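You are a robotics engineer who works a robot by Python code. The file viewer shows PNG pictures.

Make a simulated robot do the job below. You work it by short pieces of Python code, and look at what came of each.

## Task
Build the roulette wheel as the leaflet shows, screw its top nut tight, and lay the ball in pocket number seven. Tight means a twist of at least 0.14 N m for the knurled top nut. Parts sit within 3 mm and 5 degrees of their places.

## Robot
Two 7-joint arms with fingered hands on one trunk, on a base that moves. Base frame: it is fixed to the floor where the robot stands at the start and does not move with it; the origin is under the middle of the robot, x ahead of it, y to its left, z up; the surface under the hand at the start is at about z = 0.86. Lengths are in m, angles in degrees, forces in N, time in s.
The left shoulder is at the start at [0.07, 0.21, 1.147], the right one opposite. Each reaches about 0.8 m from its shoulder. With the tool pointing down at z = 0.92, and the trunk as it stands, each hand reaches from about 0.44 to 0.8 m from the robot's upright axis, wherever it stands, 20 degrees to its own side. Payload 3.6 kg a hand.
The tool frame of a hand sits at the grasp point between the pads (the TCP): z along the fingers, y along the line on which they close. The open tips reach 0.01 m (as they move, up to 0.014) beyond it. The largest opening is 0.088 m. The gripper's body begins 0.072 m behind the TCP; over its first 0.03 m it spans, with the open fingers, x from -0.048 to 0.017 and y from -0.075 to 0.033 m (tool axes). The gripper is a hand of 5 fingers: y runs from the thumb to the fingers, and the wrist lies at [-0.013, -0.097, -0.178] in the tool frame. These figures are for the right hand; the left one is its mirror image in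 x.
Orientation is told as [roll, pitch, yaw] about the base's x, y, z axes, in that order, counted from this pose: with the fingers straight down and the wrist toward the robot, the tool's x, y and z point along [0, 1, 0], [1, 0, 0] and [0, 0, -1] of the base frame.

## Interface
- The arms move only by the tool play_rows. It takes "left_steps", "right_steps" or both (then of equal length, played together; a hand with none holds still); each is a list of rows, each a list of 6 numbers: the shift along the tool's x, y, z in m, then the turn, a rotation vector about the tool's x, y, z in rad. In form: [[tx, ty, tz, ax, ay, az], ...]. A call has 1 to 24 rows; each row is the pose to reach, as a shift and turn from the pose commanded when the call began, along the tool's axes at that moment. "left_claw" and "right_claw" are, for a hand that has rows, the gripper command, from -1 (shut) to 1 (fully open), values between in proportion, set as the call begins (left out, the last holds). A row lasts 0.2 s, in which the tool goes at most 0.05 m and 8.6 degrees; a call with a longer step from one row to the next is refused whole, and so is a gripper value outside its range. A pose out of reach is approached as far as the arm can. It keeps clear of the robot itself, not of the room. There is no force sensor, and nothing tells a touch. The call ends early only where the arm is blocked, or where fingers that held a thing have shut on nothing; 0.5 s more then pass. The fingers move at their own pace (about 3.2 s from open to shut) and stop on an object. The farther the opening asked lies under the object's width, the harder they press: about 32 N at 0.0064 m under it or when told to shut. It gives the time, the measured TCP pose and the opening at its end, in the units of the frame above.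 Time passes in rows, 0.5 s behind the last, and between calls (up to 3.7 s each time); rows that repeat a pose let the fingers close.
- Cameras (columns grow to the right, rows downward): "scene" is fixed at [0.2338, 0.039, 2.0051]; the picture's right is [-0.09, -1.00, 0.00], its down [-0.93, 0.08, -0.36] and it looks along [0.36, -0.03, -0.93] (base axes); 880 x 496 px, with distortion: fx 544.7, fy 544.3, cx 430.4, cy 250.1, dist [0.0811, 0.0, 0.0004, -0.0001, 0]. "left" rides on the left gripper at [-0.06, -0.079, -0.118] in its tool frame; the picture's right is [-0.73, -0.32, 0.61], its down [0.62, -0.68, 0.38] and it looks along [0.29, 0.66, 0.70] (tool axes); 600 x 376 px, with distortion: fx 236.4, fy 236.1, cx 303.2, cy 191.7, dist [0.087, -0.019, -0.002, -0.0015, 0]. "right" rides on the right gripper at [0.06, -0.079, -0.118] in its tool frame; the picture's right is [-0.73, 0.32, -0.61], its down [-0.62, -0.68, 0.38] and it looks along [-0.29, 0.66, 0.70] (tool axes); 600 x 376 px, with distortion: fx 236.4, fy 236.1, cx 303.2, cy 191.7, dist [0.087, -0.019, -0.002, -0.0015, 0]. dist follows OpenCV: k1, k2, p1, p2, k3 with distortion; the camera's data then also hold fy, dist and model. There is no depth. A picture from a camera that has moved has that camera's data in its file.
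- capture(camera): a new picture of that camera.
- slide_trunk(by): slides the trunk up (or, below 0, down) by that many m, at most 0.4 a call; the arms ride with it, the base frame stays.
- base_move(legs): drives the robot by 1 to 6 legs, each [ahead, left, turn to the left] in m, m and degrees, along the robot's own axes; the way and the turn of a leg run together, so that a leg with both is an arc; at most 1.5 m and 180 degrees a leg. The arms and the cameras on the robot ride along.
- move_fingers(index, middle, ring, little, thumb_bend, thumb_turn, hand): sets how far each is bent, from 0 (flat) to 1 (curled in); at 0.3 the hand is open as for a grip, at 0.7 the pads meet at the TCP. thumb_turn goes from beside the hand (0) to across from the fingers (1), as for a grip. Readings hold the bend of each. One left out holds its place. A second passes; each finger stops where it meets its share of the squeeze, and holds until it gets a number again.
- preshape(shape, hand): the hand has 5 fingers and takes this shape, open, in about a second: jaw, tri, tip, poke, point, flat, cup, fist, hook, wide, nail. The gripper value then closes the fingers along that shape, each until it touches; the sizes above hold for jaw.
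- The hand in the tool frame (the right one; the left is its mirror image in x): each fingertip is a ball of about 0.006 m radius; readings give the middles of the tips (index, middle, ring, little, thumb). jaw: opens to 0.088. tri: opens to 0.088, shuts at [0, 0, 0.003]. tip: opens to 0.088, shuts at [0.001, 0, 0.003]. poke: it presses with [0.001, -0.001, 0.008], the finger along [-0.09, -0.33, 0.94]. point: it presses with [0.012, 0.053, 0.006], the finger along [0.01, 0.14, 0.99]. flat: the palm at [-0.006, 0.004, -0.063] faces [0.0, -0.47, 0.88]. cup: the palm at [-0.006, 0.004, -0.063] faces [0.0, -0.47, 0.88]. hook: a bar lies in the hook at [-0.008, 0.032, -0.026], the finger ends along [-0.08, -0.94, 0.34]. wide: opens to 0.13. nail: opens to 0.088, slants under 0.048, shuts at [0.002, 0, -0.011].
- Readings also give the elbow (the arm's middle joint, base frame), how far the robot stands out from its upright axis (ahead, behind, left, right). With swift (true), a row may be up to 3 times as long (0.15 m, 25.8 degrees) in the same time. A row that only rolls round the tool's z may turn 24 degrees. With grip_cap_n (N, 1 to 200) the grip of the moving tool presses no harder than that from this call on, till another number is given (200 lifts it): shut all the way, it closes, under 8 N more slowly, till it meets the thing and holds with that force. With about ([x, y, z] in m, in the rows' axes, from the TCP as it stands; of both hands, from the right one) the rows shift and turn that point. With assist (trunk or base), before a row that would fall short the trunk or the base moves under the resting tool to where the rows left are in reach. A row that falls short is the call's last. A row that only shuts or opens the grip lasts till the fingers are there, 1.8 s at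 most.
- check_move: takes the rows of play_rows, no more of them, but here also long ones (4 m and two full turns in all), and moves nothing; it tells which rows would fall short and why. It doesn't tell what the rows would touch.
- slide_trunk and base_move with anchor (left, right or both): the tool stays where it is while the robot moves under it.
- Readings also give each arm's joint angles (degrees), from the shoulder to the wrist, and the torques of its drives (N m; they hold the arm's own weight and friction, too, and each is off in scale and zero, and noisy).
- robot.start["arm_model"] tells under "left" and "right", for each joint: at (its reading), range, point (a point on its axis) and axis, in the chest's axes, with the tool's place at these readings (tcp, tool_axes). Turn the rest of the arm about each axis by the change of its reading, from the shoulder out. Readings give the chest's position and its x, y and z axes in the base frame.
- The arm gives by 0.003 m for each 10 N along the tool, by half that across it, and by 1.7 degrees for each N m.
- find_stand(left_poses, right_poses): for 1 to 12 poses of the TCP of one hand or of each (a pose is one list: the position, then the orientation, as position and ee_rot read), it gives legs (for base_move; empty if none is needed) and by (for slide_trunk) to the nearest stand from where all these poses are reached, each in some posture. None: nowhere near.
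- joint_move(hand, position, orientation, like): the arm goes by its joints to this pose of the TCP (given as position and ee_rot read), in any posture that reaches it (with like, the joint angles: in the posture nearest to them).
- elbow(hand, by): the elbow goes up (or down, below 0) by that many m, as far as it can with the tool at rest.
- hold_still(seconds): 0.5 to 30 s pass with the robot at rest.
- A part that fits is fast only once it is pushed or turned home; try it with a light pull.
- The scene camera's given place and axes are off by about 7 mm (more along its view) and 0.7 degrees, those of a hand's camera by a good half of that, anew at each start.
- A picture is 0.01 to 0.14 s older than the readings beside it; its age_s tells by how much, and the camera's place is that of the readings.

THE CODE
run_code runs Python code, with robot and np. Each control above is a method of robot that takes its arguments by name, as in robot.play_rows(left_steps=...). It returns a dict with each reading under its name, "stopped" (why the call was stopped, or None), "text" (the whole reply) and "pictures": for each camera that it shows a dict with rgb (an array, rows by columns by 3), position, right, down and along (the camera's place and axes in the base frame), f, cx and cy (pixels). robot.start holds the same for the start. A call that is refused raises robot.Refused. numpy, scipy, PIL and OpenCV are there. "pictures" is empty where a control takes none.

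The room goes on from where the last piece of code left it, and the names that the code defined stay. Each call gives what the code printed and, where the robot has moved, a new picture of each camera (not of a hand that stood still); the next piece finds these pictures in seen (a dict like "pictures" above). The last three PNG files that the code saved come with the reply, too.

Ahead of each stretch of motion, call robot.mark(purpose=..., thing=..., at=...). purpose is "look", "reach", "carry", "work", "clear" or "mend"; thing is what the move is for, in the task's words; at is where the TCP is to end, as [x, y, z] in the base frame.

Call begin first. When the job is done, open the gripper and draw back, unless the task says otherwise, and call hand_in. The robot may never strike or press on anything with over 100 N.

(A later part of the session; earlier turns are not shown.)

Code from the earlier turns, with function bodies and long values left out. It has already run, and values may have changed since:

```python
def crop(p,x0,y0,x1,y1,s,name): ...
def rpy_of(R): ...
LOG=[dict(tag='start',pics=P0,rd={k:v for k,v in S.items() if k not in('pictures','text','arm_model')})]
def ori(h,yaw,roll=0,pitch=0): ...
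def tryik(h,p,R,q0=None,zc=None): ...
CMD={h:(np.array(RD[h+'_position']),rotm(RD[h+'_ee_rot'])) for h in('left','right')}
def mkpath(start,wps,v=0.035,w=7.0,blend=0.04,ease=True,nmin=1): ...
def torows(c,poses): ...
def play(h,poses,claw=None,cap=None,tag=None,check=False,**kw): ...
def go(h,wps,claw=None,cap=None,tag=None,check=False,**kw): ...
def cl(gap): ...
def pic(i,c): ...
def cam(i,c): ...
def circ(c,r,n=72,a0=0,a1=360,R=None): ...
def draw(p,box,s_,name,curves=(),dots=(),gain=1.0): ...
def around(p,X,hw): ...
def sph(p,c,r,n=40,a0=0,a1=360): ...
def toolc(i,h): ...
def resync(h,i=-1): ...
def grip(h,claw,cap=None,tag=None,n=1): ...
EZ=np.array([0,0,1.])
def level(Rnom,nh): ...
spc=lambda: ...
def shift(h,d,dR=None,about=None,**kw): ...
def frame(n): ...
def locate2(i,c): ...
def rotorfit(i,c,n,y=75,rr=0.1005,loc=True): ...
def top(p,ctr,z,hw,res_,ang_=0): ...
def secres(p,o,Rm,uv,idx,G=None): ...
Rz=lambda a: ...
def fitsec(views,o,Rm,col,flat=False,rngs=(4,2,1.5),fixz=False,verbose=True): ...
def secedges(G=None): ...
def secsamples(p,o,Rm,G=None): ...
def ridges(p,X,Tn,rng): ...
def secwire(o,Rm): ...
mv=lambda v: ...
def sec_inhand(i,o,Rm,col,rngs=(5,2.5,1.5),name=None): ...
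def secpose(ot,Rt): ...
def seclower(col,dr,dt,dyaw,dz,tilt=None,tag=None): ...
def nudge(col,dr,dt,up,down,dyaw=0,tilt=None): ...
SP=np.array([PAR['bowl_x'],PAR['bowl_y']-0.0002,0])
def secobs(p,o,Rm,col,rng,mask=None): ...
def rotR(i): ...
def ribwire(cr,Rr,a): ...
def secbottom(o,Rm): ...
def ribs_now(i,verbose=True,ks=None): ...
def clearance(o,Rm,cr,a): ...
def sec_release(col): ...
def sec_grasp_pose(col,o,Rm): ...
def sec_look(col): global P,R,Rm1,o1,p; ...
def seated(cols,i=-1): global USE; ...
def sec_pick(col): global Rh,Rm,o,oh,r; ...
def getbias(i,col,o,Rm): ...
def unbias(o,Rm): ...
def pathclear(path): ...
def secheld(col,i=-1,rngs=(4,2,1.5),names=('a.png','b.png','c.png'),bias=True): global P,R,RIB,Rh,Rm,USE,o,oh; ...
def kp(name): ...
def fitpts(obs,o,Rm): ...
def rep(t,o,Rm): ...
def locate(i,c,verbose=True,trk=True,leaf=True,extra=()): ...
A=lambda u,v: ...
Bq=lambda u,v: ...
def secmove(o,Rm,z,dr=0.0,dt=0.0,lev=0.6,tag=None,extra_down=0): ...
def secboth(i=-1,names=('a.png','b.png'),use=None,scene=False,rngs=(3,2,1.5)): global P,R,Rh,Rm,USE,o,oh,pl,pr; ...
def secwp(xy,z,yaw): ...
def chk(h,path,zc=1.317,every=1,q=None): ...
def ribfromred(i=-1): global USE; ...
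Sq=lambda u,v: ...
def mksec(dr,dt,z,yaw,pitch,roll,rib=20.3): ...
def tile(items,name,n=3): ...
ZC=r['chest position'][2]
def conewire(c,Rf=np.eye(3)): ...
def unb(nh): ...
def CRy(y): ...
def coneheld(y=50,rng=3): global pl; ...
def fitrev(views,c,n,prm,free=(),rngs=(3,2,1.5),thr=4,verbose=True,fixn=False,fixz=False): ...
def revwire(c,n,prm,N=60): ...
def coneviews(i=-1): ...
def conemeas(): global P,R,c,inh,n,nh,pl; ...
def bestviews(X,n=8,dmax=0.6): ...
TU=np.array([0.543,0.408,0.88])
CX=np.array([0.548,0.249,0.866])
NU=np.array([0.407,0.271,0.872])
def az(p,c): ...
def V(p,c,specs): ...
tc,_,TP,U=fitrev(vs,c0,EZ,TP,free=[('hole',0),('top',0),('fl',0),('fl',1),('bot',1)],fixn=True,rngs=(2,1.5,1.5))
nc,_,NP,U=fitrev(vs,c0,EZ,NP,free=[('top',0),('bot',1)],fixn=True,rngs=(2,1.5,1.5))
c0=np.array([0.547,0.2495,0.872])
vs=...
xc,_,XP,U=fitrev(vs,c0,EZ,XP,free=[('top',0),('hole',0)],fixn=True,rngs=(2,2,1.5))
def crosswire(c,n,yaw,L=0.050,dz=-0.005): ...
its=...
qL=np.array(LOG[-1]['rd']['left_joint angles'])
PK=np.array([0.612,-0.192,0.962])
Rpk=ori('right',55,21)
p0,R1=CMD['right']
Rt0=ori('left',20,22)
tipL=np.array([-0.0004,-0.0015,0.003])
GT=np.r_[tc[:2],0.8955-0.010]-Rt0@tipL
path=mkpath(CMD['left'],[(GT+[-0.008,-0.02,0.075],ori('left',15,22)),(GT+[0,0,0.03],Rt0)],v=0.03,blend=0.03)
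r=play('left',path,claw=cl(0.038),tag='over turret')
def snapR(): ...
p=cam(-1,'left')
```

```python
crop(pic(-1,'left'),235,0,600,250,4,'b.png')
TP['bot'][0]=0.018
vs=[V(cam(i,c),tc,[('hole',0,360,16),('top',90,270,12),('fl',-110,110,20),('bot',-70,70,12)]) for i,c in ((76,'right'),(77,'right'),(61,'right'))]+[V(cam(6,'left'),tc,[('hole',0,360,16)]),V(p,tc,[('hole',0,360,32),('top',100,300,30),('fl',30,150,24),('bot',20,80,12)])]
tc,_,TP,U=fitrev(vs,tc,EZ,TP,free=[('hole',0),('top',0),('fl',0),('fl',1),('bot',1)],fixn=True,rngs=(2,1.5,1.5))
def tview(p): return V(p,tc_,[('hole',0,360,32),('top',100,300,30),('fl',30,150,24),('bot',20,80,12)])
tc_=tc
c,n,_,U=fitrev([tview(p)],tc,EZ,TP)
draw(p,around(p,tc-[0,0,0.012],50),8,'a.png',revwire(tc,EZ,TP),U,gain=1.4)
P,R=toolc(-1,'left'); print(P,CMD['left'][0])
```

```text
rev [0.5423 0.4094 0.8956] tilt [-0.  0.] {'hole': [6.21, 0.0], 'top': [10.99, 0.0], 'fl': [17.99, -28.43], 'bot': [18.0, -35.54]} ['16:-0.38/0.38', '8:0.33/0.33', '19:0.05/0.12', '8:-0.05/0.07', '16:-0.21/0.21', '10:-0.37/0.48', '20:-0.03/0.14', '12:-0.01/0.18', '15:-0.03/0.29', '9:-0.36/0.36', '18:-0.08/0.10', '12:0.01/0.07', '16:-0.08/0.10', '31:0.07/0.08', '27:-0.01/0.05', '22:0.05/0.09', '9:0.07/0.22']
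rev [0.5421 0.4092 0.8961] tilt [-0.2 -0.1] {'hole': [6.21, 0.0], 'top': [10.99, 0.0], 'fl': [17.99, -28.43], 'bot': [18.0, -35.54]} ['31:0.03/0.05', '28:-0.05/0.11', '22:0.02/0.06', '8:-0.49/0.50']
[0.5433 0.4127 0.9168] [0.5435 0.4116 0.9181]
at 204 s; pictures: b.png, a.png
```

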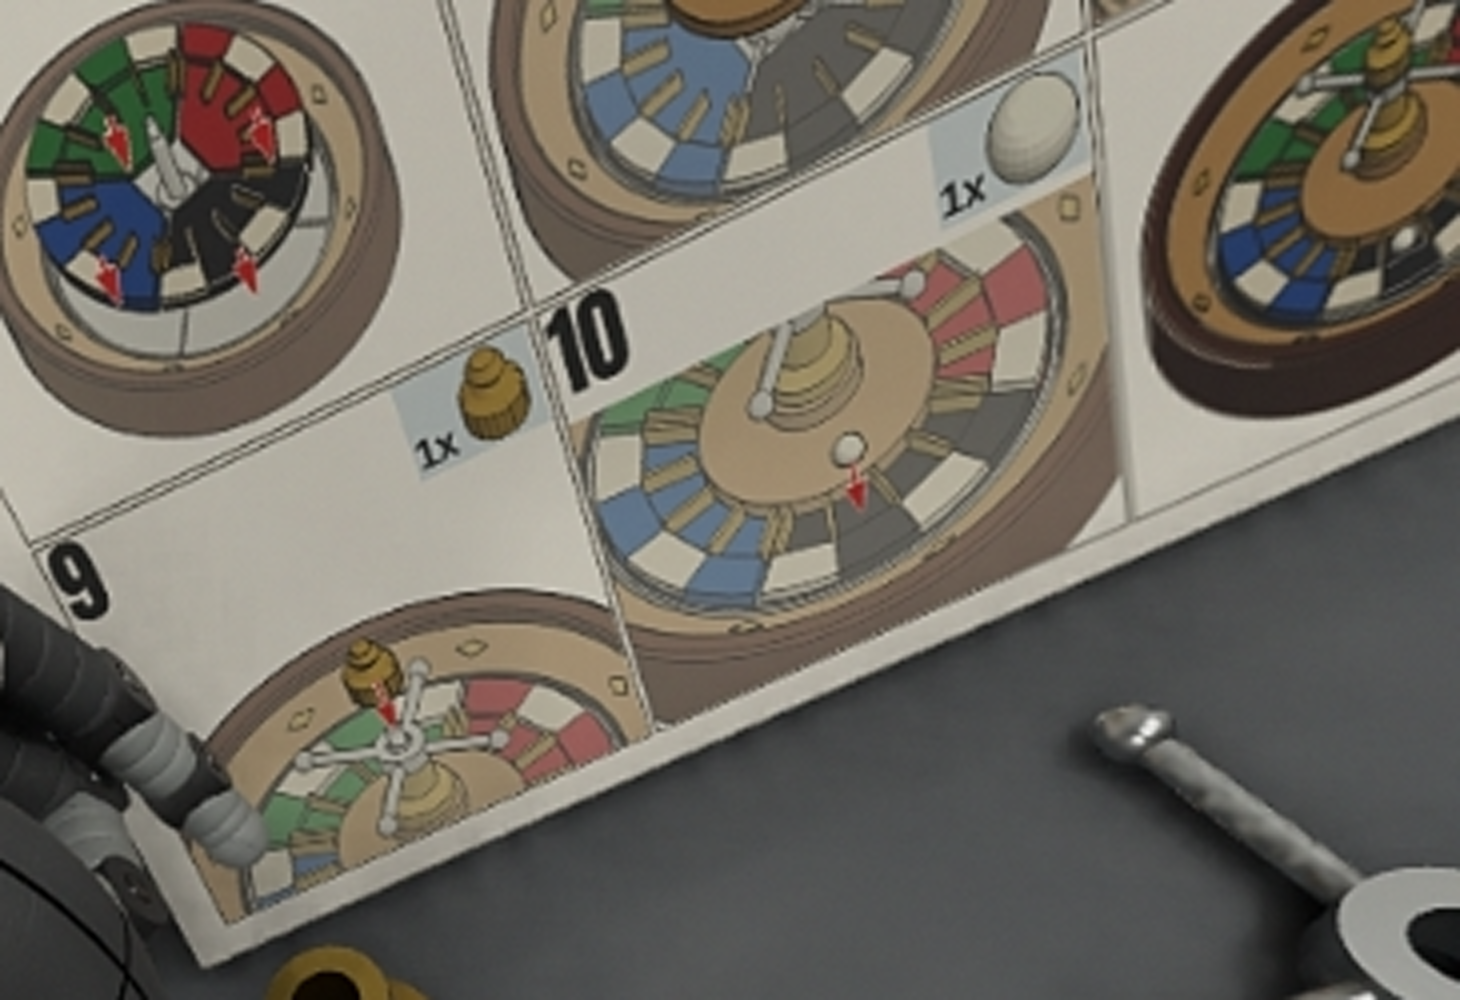

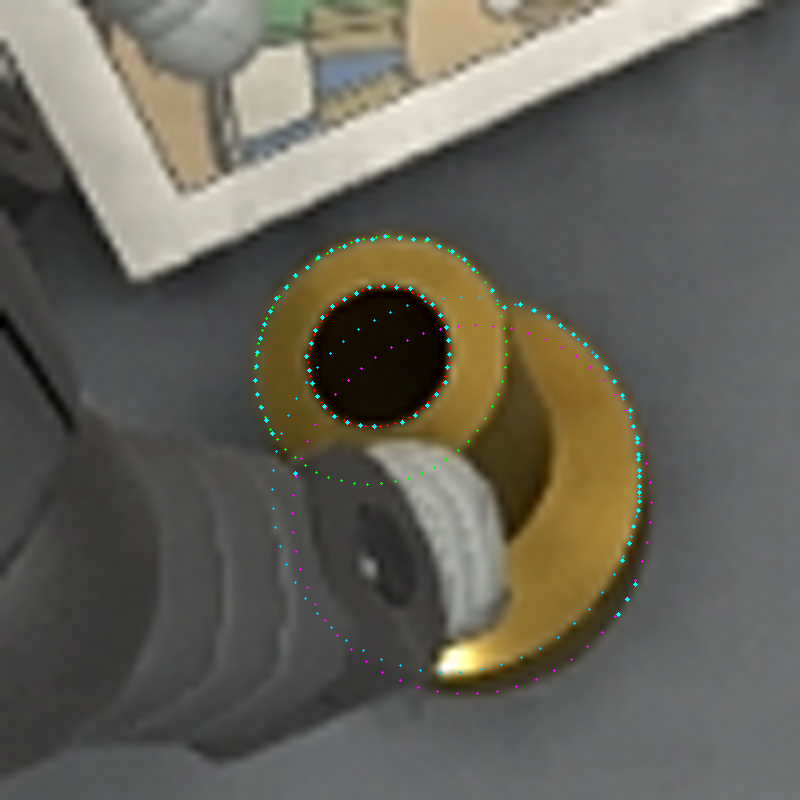

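```python
resync('left'); GT=np.r_[tc[:2],tc[2]-0.009]-Rt0@tipL
r=go('left',[(GT+[0,0,0.015],Rt0),(GT,Rt0)],v=0.009,claw=cl(0.033),tag='at turret'); print(r['left_fingertips'])
locate(-1,'left'); p=cam(-1,'left'); P,R=toolc(-1,'left')
def tview(p,c): return V(p,c,[('hole',0,360,32),('top',90,200,20),('top',230,290,10),('fl',10,150,30)])
c,n,_,U=fitrev([tview(p,tc)],tc,EZ,TP,fixn=True)
print('tips rel',np.round((np.array(r['left_fingertips'])[[0,4]]@R.T+P-c)@Rz(20)*1000,1))
draw(p,around(p,tc-[0,0,0.012],60),8,'a.png',revwire(c,EZ,TP),U,gain=1.4)
```

```text
n=5 t=205.8 pos [0.5449 0.408  0.8898] rot [-22.2, 0.0, 19.7] err mm [ 1.7 -3.3  0.6] deg [-0.2 -0.1 -0.3] gap 0.0328
   q [71.1, 65.4, -94.3, 70.7, 118.1, -29.5, -6.6] tau [9.24, 3.26, 5.54, -0.17, 0.2, 0.54, -0.08] chest z 1.2178
log 83 at turret
[[0.0004, 0.0215, 0.0028], [0.0074, -0.0031, -0.0387], [0.0209, -0.0059, -0.047], [0.0315, -0.0063, -0.0515], [0.0002, -0.0229, 0.0033]]
locate left 0 14 [-0.71 -0.66 -0.33] [0.04  0.026 0.029] res 0.14
rev [0.542  0.4092 0.8956] tilt [-0.  0.] {'hole': [6.21, 0.0], 'top': [10.99, 0.0], 'fl': [17.99, -28.43], 'bot': [18.0, -35.54]} ['32:0.10/0.10', '20:0.00/0.06', '10:-0.01/0.10', '28:0.01/0.12']
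tips rel [[ 22.7  -0.4  -8.6]
 [-21.7  -0.7  -9. ]]
at 206 s; pictures: scene, left, a.png
```

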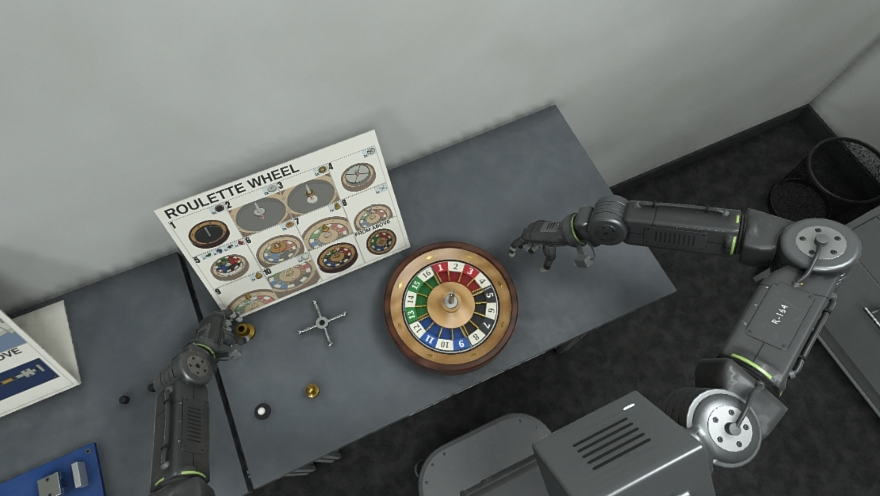

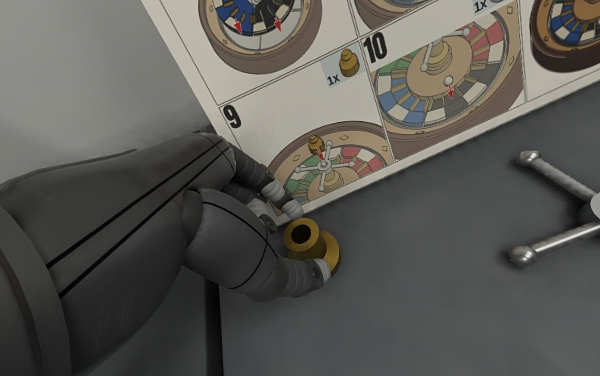

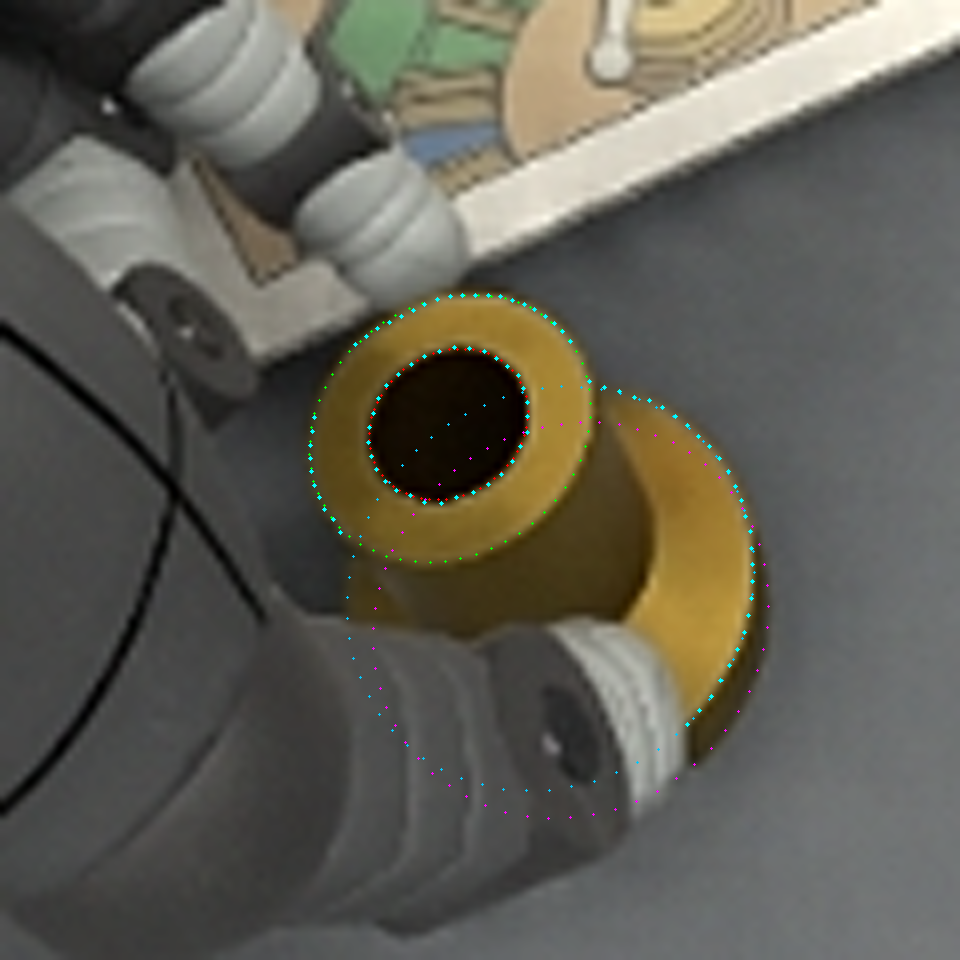

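```python
r=grip('left',-1,cap=12,tag='turret gripped'); print(r['left_fingertips'])
locate(-1,'left'); p=cam(-1,'left'); P,R=toolc(-1,'left')
c,n,_,U=fitrev([tview(p,tc)],tc,EZ,TP,rngs=(4,2,1.5)); inh,nh=R.T@(c-P),R.T@n
print('tips rel',np.round((np.array(r['left_fingertips'])[[0,4]]@R.T+P-c)@Rz(20)*1000,1))
draw(p,(260,180,380,300),8,'a.png',revwire(c,n,TP),U,gain=1.4)
if 0.011<r['left_finger_gap']<0.025 and np.degrees(np.arccos(n[2]))<7:
    robot.mark(purpose='carry',thing='brass turret onto the spindle',at=(SP+[0,0,0.96]).tolist())
    r=shift('left',[-0.003,-0.002,0.02],v=0.007,tag='turret lifted'); print(r['left_fingertips'])
    locate(-1,'left'); p=cam(-1,'left'); P,R=toolc(-1,'left'); c,n,_,U=fitrev([tview(p,P+R@inh)],P+R@inh,R@nh,TP,rngs=(4,2,1.5)); inh,nh=R.T@(c-P),R.T@n; print(inh,nh)
    draw(p,(260,180,380,300),8,'b.png',revwire(c,n,TP),U,gain=1.4)
```

```text
n=1 t=207.4 pos [0.5449 0.4079 0.8896] rot [-22.2, 0.0, 19.7] err mm [ 1.7 -3.4  0.4] deg [-0.2 -0.1 -0.3] gap 0.0169
   q [71.1, 65.4, -94.3, 70.8, 118.1, -29.5, -6.6] tau [9.84, 3.66, 5.65, -0.11, 0.21, 0.43, -0.04] chest z 1.2178
log 84 turret gripped
[[-0.0013, 0.0123, 0.0027], [0.0072, -0.0026, -0.0451], [0.0209, -0.0059, -0.0511], [0.0299, -0.0049, -0.0575], [0.0003, -0.015, 0.0015]]
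locate left 0 14 [-0.69 -0.66 -0.37] [0.04  0.025 0.029] res 0.12
rev [0.5419 0.4105 0.8965] tilt [-0.4 -0.4] {'hole': [6.21, 0.0], 'top': [10.99, 0.0], 'fl': [17.99, -28.43], 'bot': [18.0, -35.54]} ['32:0.01/0.07', '18:0.04/0.19', '10:-0.05/0.06', '28:-0.05/0.11']
tips rel [[ 13.1  -3.2  -8.9]
 [-14.2  -1.2  -8.5]]
n=5 t=208.9 pos [0.5411 0.4069 0.9103] rot [-22.2, 0.0, 19.7] err mm [ 0.9 -2.4  1.1] deg [-0.2 -0.1 -0.3] gap 0.0161
   q [73.9, 67.7, -94.9, 74.4, 114.7, -30.9, -2.3] tau [9.79, 3.43, 6.15, 0.2, 0.27, 0.61, -0.05] chest z 1.2177
log 85 turret lifted
[[-0.0005, 0.0128, 0.0032], [0.0067, -0.0018, -0.0494], [0.0204, -0.0044, -0.055], [0.0311, -0.0054, -0.0591], [-0.0006, -0.0148, 0.0013]]
locate left 0 18 [-0.17 -0.67  0.07] [ 0.021  0.024 -0.02 ] res 0.11
rev [0.5396 0.4094 0.9156] tilt [0.4 1.7] {'hole': [6.21, 0.0], 'top': [10.99, 0.0], 'fl': [17.99, -28.43], 'bot': [18.0, -35.54]} ['32:0.03/0.06', '19:-0.04/0.09', '10:-0.08/0.14', '28:-0.00/0.06']
[-0.0009 -0.0003 -0.0064] [-0.3536  0.0172 -0.9352]
at 209 s; pictures: scene, left, a.png, b.png
```

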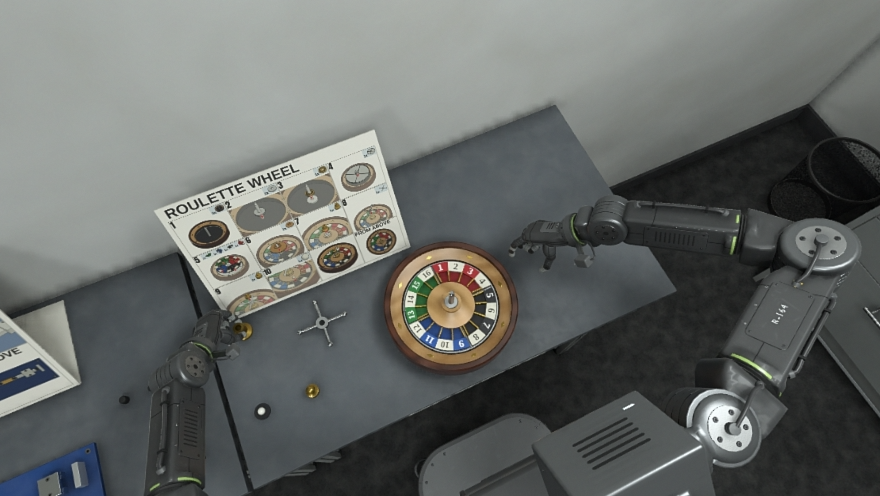

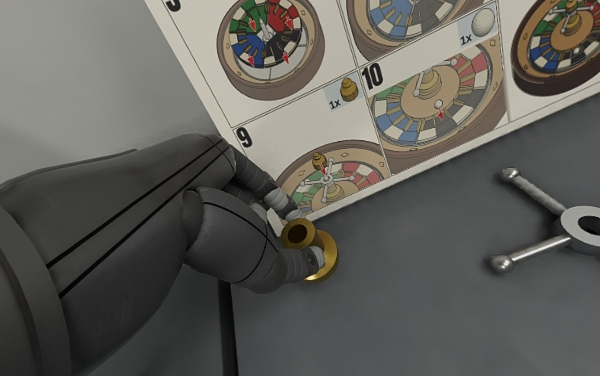

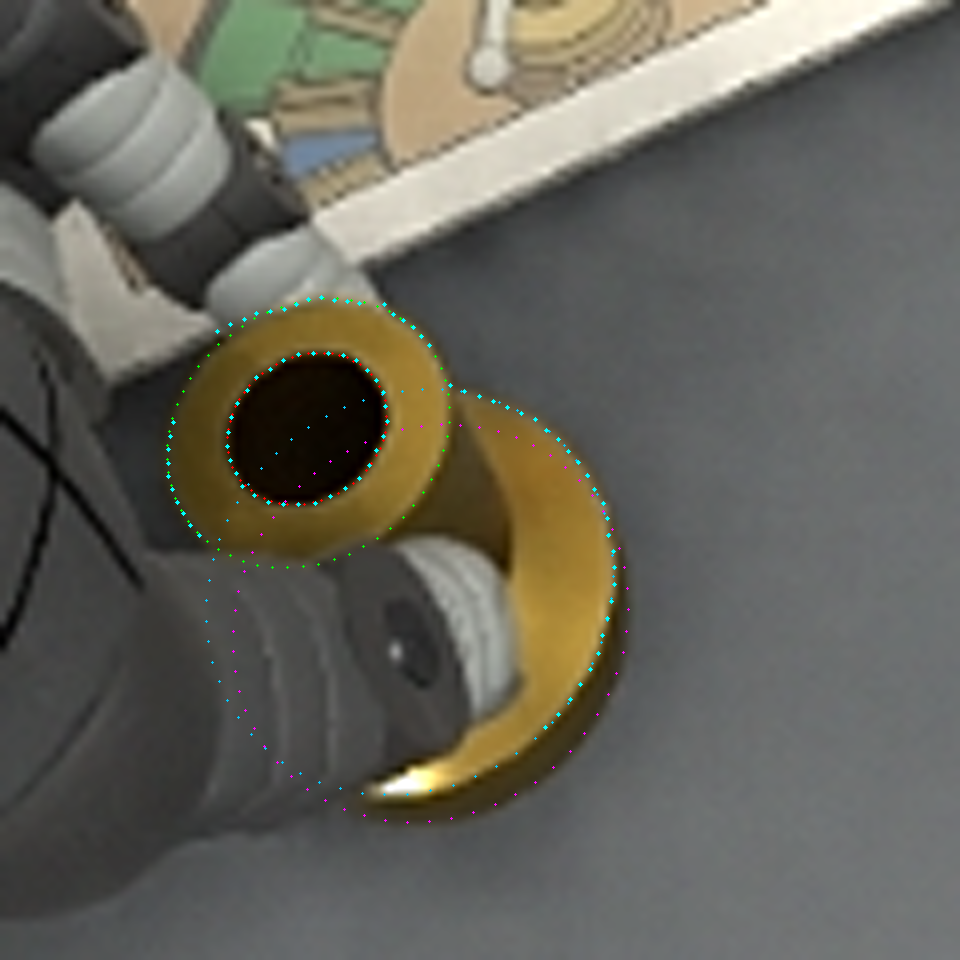

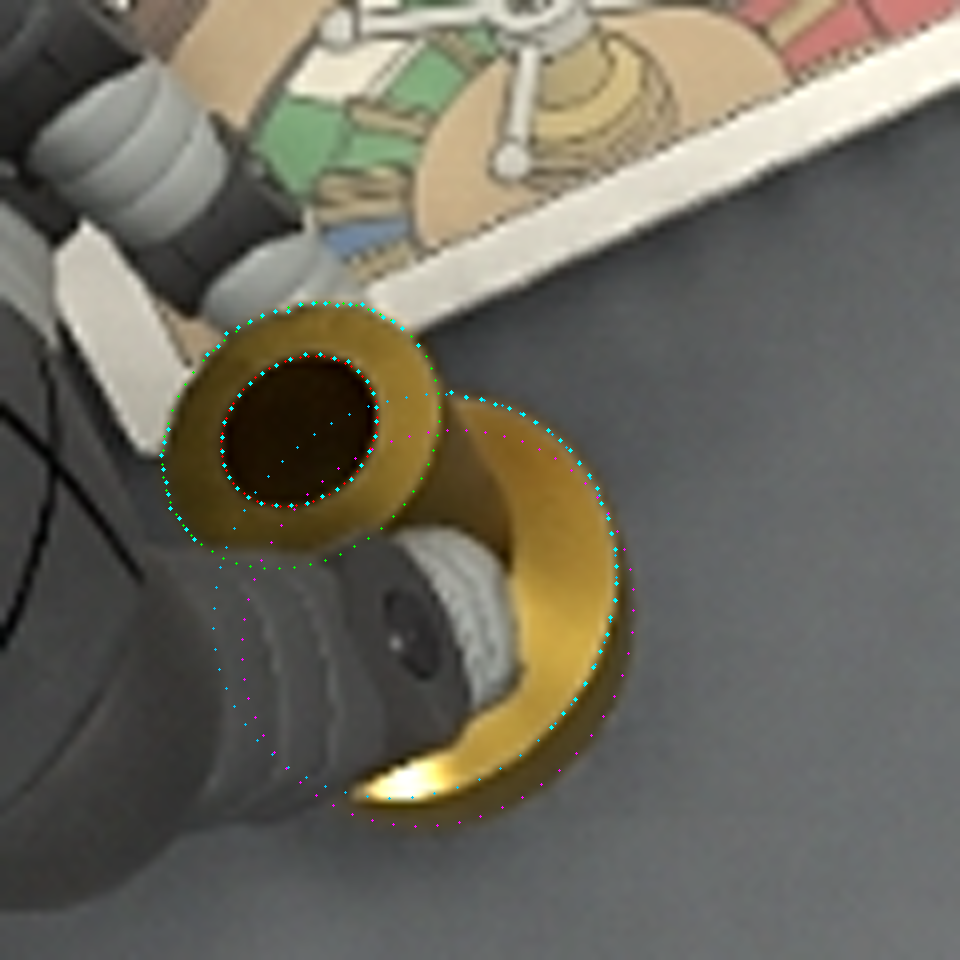

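```python
Rp=level(ori('left',-40,22),nh); print(rpy_of(Rp))
fin=(SP+[0,0,1.035]-Rp@inh,Rp)
wps=[((0.53,0.385,0.96),ori('left',14,22)),((0.535,0.12,1.04),level(ori('left',-25,22),nh)),(fin[0]+[0,0,0.012],Rp),fin]
path=mkpath(CMD['left'],wps,v=0.028,w=6,blend=0.035); print(len(path))
c_=robot.check_move(left_steps=torows(CMD['left'],path)); print(c_['text'].split('\n')[0])
if 'every row' in c_['text']:
    r=play('left',path,tag='turret over spindle'); snapR(); print(r['left_fingertips'])
    locate(-1,'left'); locate(-1,'right'); p=cam(-1,'left'); pr=cam(-1,'right'); P,R=toolc(-1,'left'); print('track',np.round((P-CMD['left'][0])*1000,1))
    c,n,_,U=fitrev([tview(p,P+R@inh)],P+R@inh,R@nh,TP,rngs=(4,2,1.5)); inh,nh=R.T@(c-P),R.T@n; print(inh,nh,'bottom',np.round((c+n*TP['bot'][1]-SP)*1000,2))
    draw(p,(260,180,400,340),7,'a.png',revwire(c,n,TP)+spc(),U,gain=1.2)
    draw(pr,(130,0,250,120),8,'b.png',revwire(c,n,TP)+spc(),gain=1.2)
```

```text
[-20.7095  -0.9876 -40.0111]
20
every row is in reach
n=20 t=214.0 pos [ 0.5449 -0.0293  1.0289] rot [-20.2, -1.1, -40.1] err mm [-3.3 -0.8  0.2] deg [ 0.3 -0.4 -0.1] gap 0.0158
   q [89.8, 38.3, -94.9, 109.4, 100.1, -43.9, 12.9] tau [11.25, 0.52, 6.73, 0.49, 0.2, 0.74, -0.07] chest z 1.2195
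log 86 turret over spindle
[[-0.0005, 0.0128, 0.0032], [0.0067, -0.0018, -0.0494], [0.0204, -0.0044, -0.055], [0.0311, -0.0054, -0.0591], [-0.0006, -0.0148, 0.0013]]
locate left 129 1 [ 0.53 -0.14  1.81] [-0.008  0.009 -0.067] res 0.10
locate right 229 19 [-0.79  1.08 -0.16] [-0.04   0.014 -0.132] res 0.13
track [-3.9 -0.5 -0.3]
rev [ 0.5449 -0.0274  1.0348] tilt [0.1 0.2] {'hole': [6.21, 0.0], 'top': [10.99, 0.0], 'fl': [17.99, -28.43], 'bot': [18.0, -35.54]} ['32:0.08/0.09', '20:-0.03/0.16', '9:-0.18/0.22', '18:-0.02/0.10']
[-0.0007 -0.0005 -0.0065] [-0.3422  0.0193 -0.9394] bottom [ -4.07  -0.44 999.22]
at 214 s; pictures: scene, left, a.png, b.png
```

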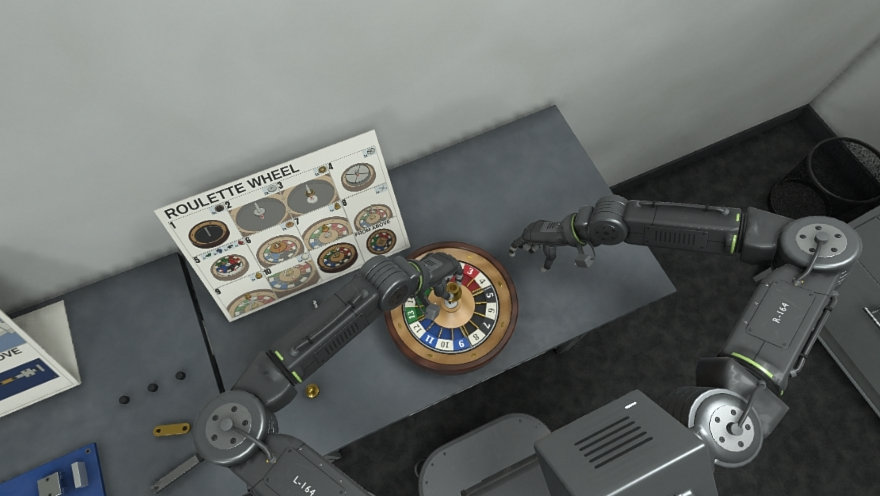

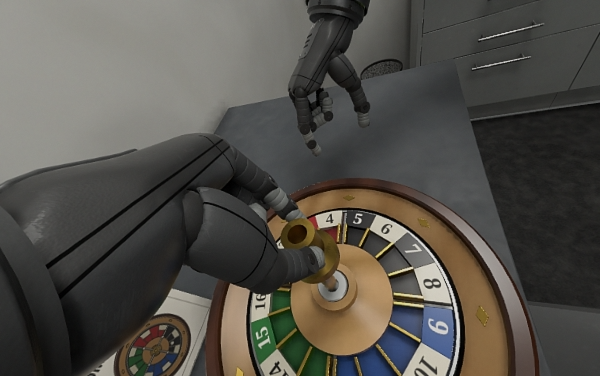

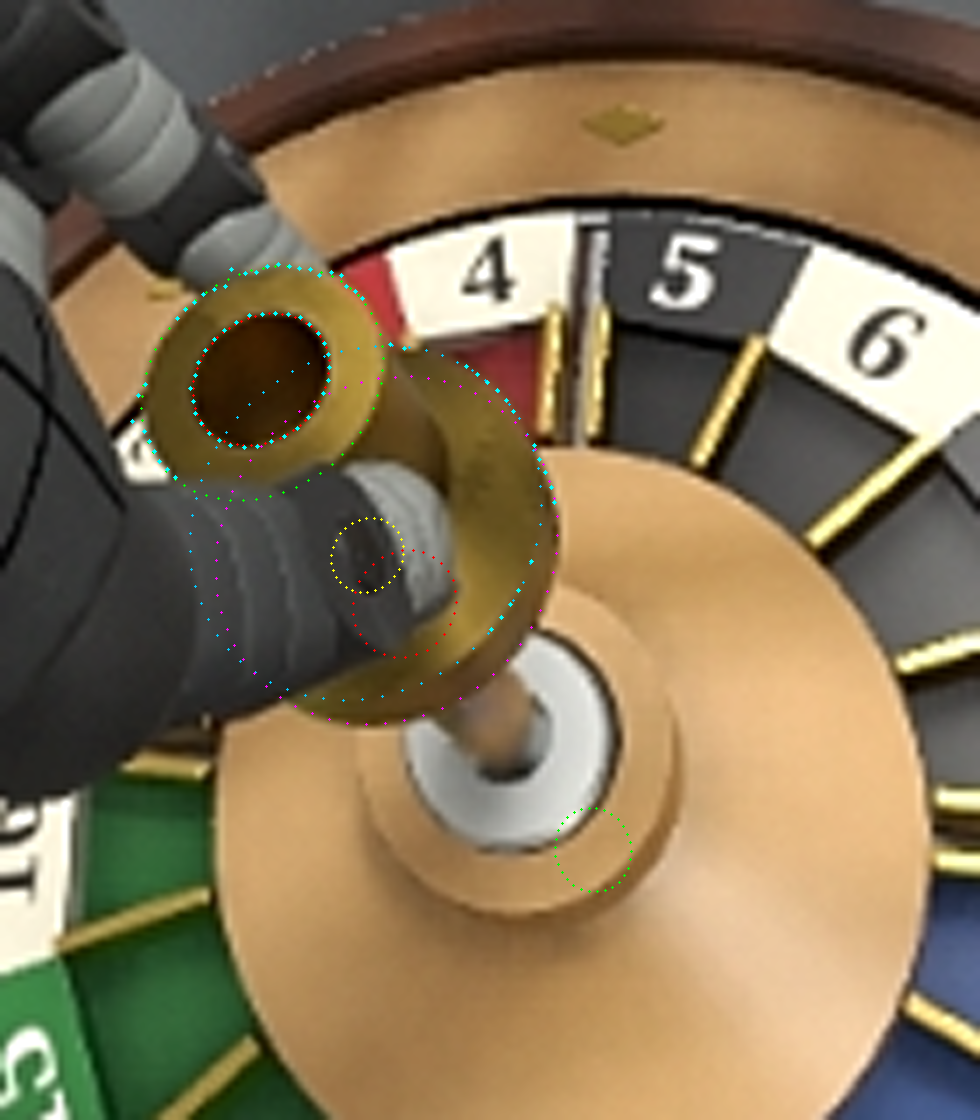

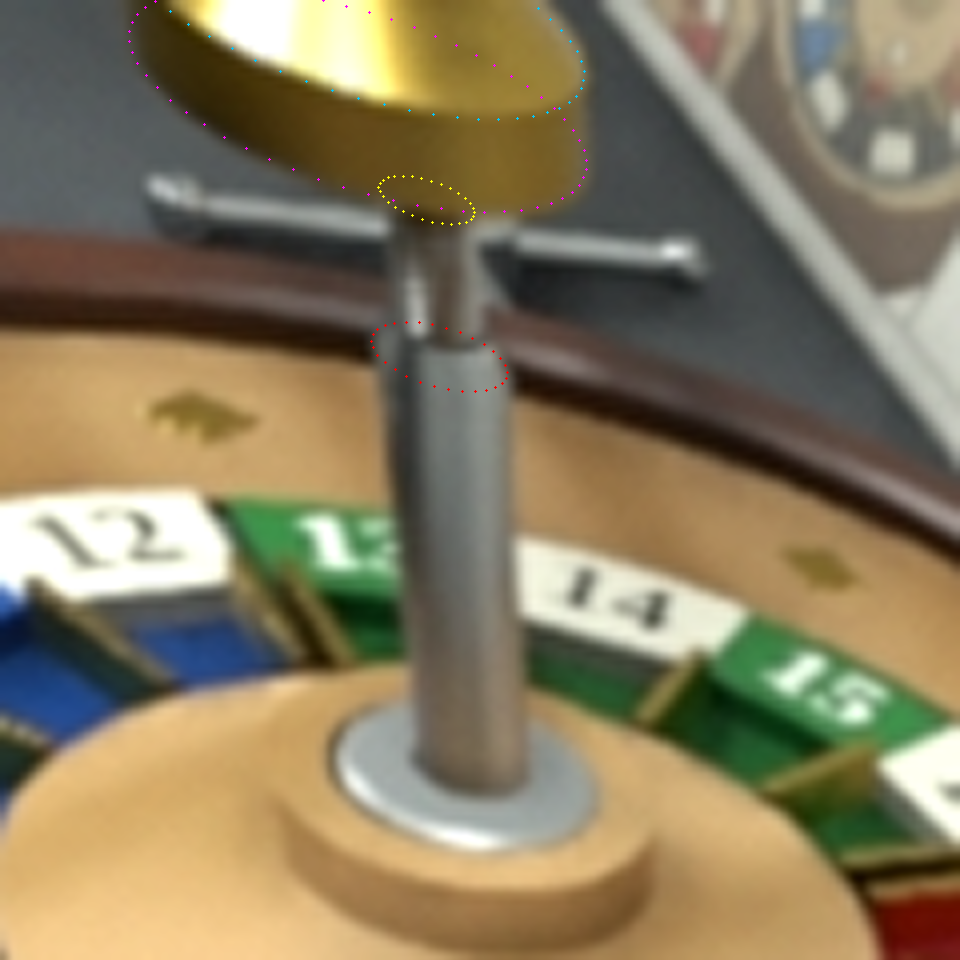

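```python
def turmeas(rng=(3,2,1.5)):
    global p,pr,P,R,c,n,inh,nh,U
    locate(-1,'left',verbose=False); locate(-1,'right',verbose=False); p=cam(-1,'left'); pr=cam(-1,'right'); P,R=toolc(-1,'left'); c0=P+R@inh
    print('track',np.round((P-CMD['left'][0])*1000,1),'pred',np.round((c0-SP)*1000,2))
    c,n,_,U=fitrev([tview(p,c0),V(pr,c0,[('fl',-100,100,24),('bot',-80,80,20)])],c0,R@nh,TP,rngs=rng); inh,nh=R.T@(c-P),R.T@n; b=c+n*TP['bot'][1]; print(inh,nh,'bottom',np.round((b-SP)*1000,2))
    draw(p,(260,180,400,340),6,'a.png',revwire(c,n,TP),gain=1.2)
    draw(pr,(130,0,250,130),7,'b.png',revwire(c,n,TP),gain=1.2); return b
p0,R1=CMD['left']; d=np.array([0.0037,0.0004,0])
r=play('left',[(p0+d*0.55+[0,0,-0.0005],R1),(p0+d+[0,0,-0.002],R1),(p0+d+[0,0,-0.0045],R1),(p0+d+[0,0,-0.0075],R1),(p0+d+[0,0,-0.0095],R1)],tag='turret on tip'); snapR()
b=turmeas()
```

```text
n=5 t=215.3 pos [ 0.5498 -0.0294  1.0225] rot [-20.2, -1.1, -40.1] err mm [-2.1 -1.3  3.3] deg [ 0.3 -0.4 -0.1] gap 0.0158
   q [88.8, 37.5, -95.0, 108.0, 99.8, -43.5, 12.1] tau [11.38, 0.48, 6.7, 0.38, 0.15, 0.85, -0.02] chest z 1.2195
log 87 turret on tip
track [-2.9 -1.7  1.1] pred [   0.74   -1.07 1026.62]
rev [ 0.5495 -0.0281  1.0269] tilt [-0.5  0.4] {'hole': [6.21, 0.0], 'top': [10.99, 0.0], 'fl': [17.99, -28.43], 'bot': [18.0, -35.54]} ['32:0.04/0.08', '20:-0.11/0.21', '9:-0.22/0.31', '20:0.05/0.13', '24:-0.06/0.13', '14:0.96/0.96']
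[-0.0008 -0.0006 -0.0067] [-0.3446  0.0101 -0.9387] bottom [  0.9   -1.25 991.32]
at 215 s; pictures: scene, left, a.png, b.png
```

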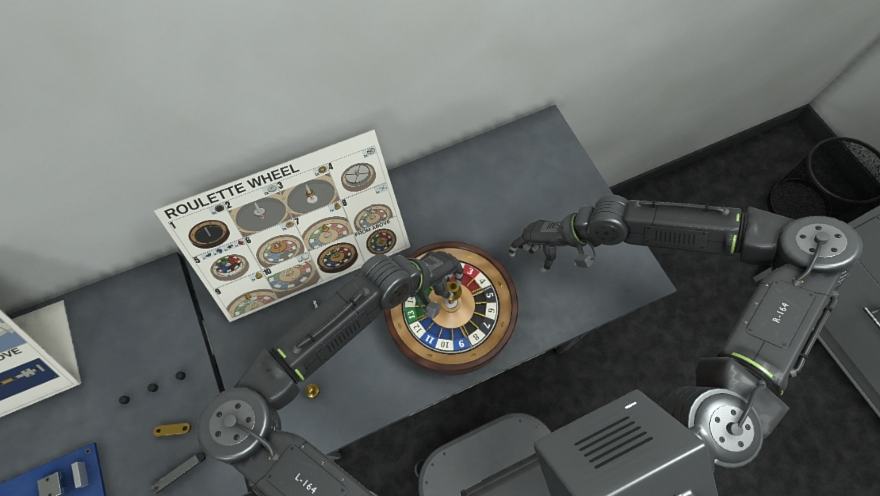

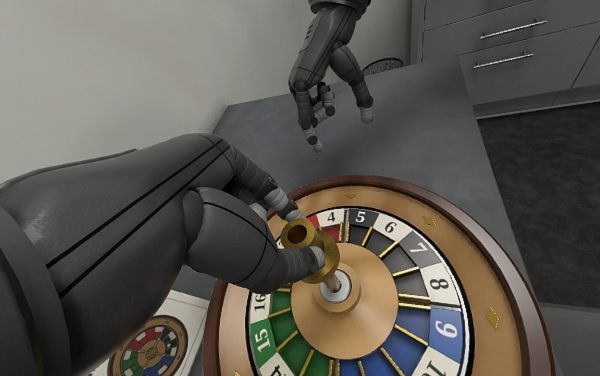

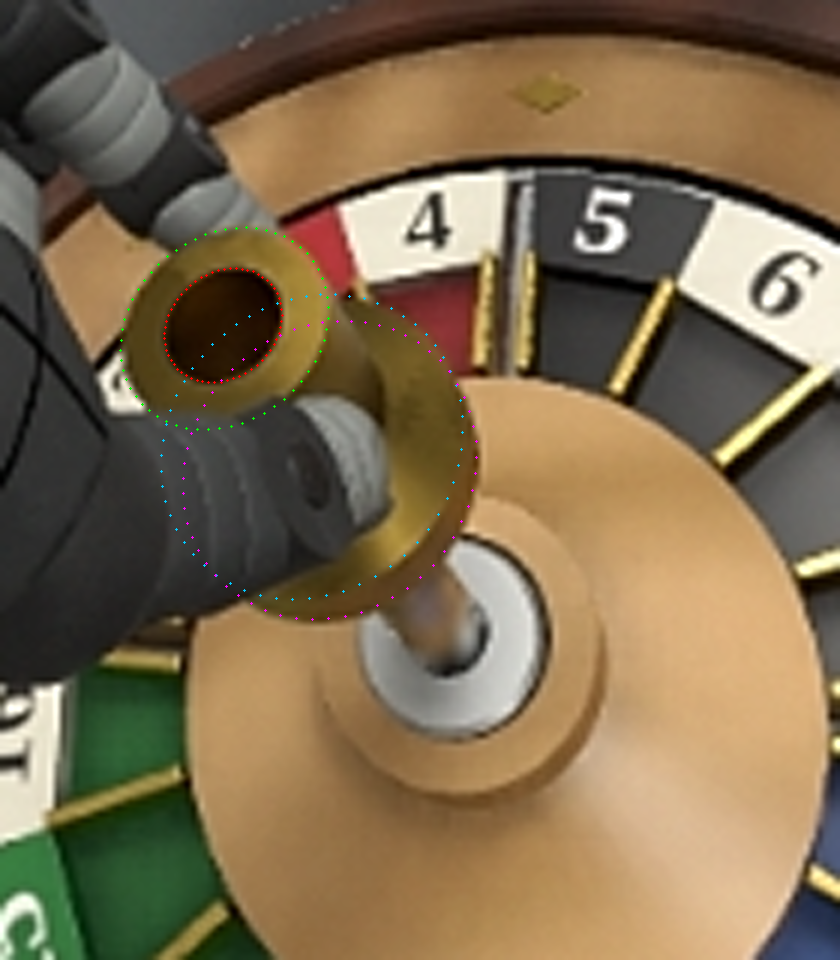

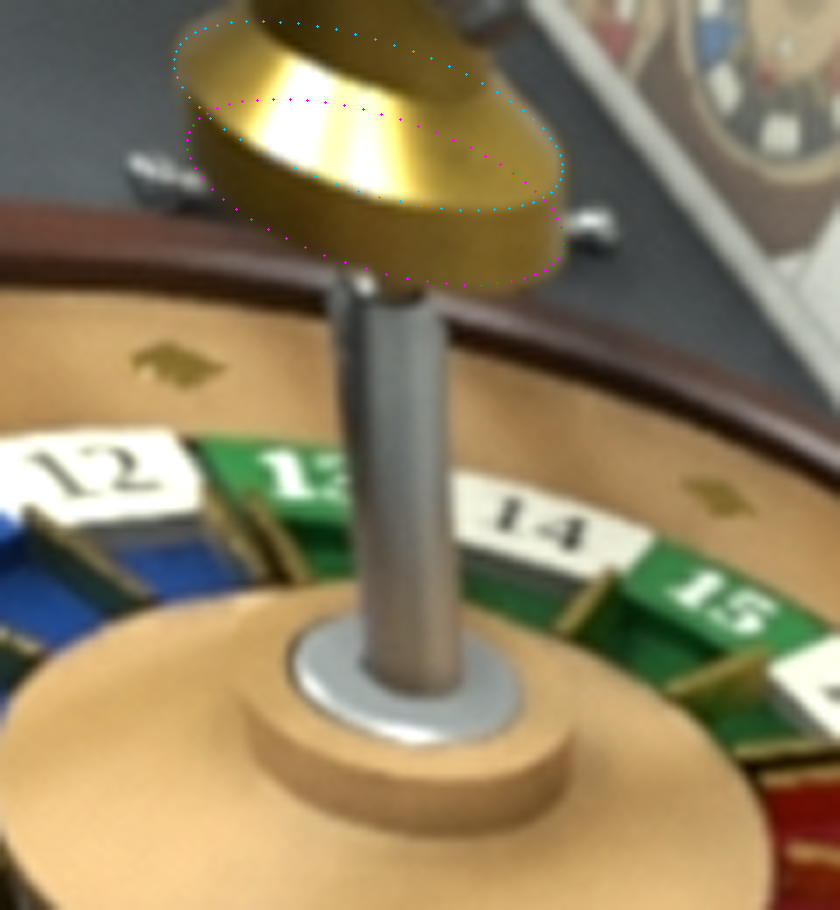

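```python
p0,R1=CMD['left']; d=np.array([-0.0007,0.0010,0])
r=go('left',[(p0+d+[0,0,-0.002],R1),(p0+d+[0,0,-0.0165],R1)],v=0.0035,tag='turret shoulder'); snapR()
b=turmeas()
```

```text
n=7 t=217.1 pos [ 0.5488 -0.0296  1.0036] rot [-20.2, -1.1, -40.1] err mm [-2.4 -2.5  0.9] deg [ 0.3 -0.4 -0.1] gap 0.0158
   q [88.5, 37.3, -97.4, 107.5, 99.6, -41.3, 11.0] tau [11.4, -0.09, 6.58, 0.04, 0.14, 0.84, -0.07] chest z 1.2156
log 88 turret shoulder
track [-1.7 -1.4 -0.5] pred [   1.06    0.26 1008.81]
rev [ 0.5501 -0.0268  1.0086] tilt [1.3 1.1] {'hole': [6.21, 0.0], 'top': [10.99, 0.0], 'fl': [17.99, -28.43], 'bot': [18.0, -35.54]} ['32:0.04/0.07', '20:0.05/0.27', '6:0.19/0.31', '24:-0.02/0.13', '24:-0.08/0.20', '19:0.44/0.44']
[-0.0006 -0.0005 -0.0066] [-0.3192  0.0243 -0.9474] bottom [  0.45  -0.37 973.09]
at 217 s; pictures: scene, left, a.png, b.png
```

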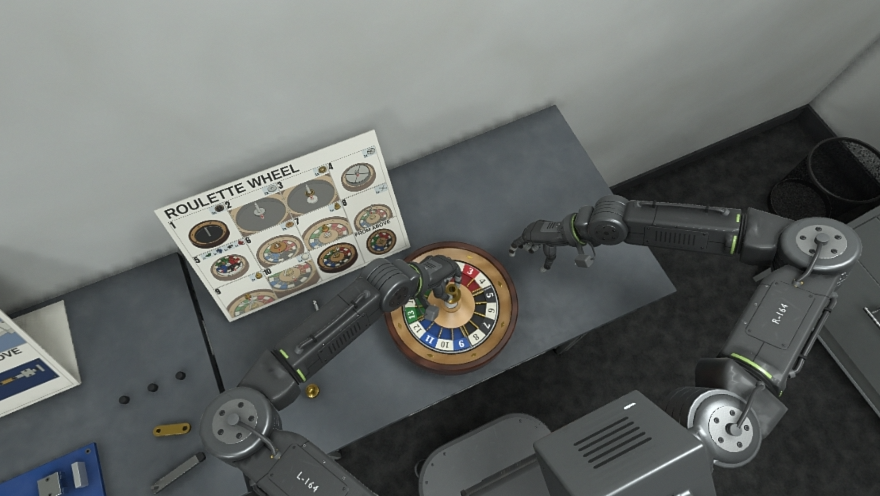

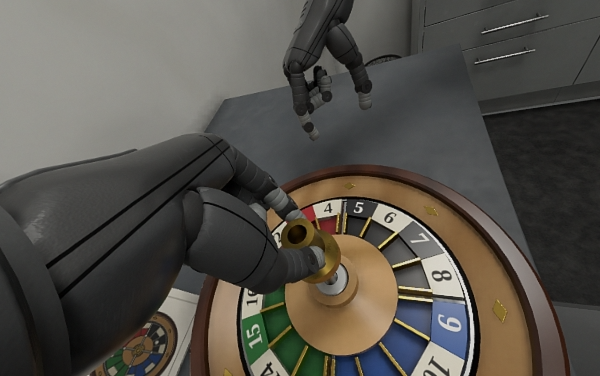

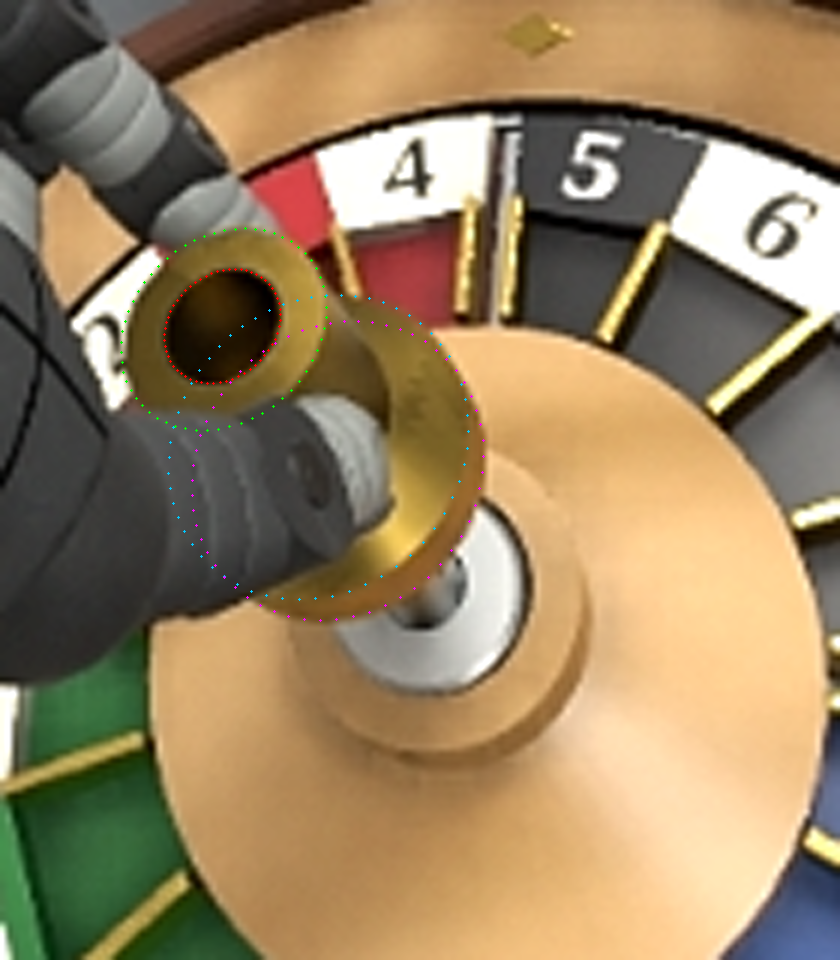

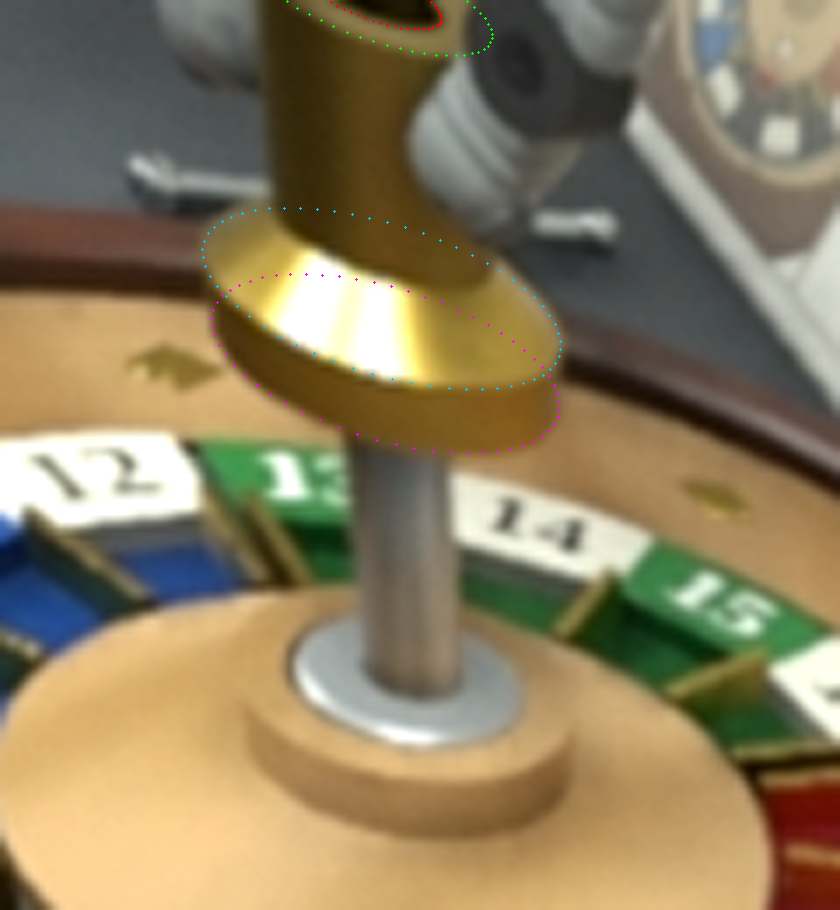

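```python
p0,R1=CMD['left']; d=np.array([-0.001,-0.0003,0])
r=go('left',[(p0+d+[0,0,-0.004],R1),(p0+d+[0,0,-0.042],R1)],v=0.005,tag='turret down'); snapR(); print(r['left_fingertips'])
b=turmeas()
```

```text
n=11 t=219.6 pos [ 0.5485 -0.0287  0.9626] rot [-20.2, -1.1, -40.1] err mm [-1.7 -1.3  1.9] deg [ 0.3 -0.4 -0.1] gap 0.0157
   q [83.9, 36.5, -99.1, 105.8, 95.9, -38.1, 9.8] tau [11.48, -0.22, 6.48, 0.53, 0.15, 0.93, -0.05] chest z 1.2156
log 89 turret down
[[0.0004, 0.0119, 0.0035], [0.0067, -0.0018, -0.0494], [0.0204, -0.0044, -0.055], [0.0311, -0.0054, -0.0591], [-0.0003, -0.0147, 0.002]]
track [-1.4 -2.1  0.9] pred [  0.54  -0.67 968.01]
rev [ 0.549  -0.0275  0.9679] tilt [-0.7  0.2] {'hole': [6.21, 0.0], 'top': [10.99, 0.0], 'fl': [17.99, -28.43], 'bot': [18.0, -35.54]} ['30:-0.03/0.42', '15:-0.08/0.32', '10:-0.04/0.08', '28:-0.01/0.11', '21:-0.10/0.14', '17:0.21/0.21']
[-0.0005 -0.001  -0.0065] [-0.3518  0.0093 -0.936 ] bottom [  0.57  -0.44 932.35]
at 220 s; pictures: scene, left, a.png, b.png
```

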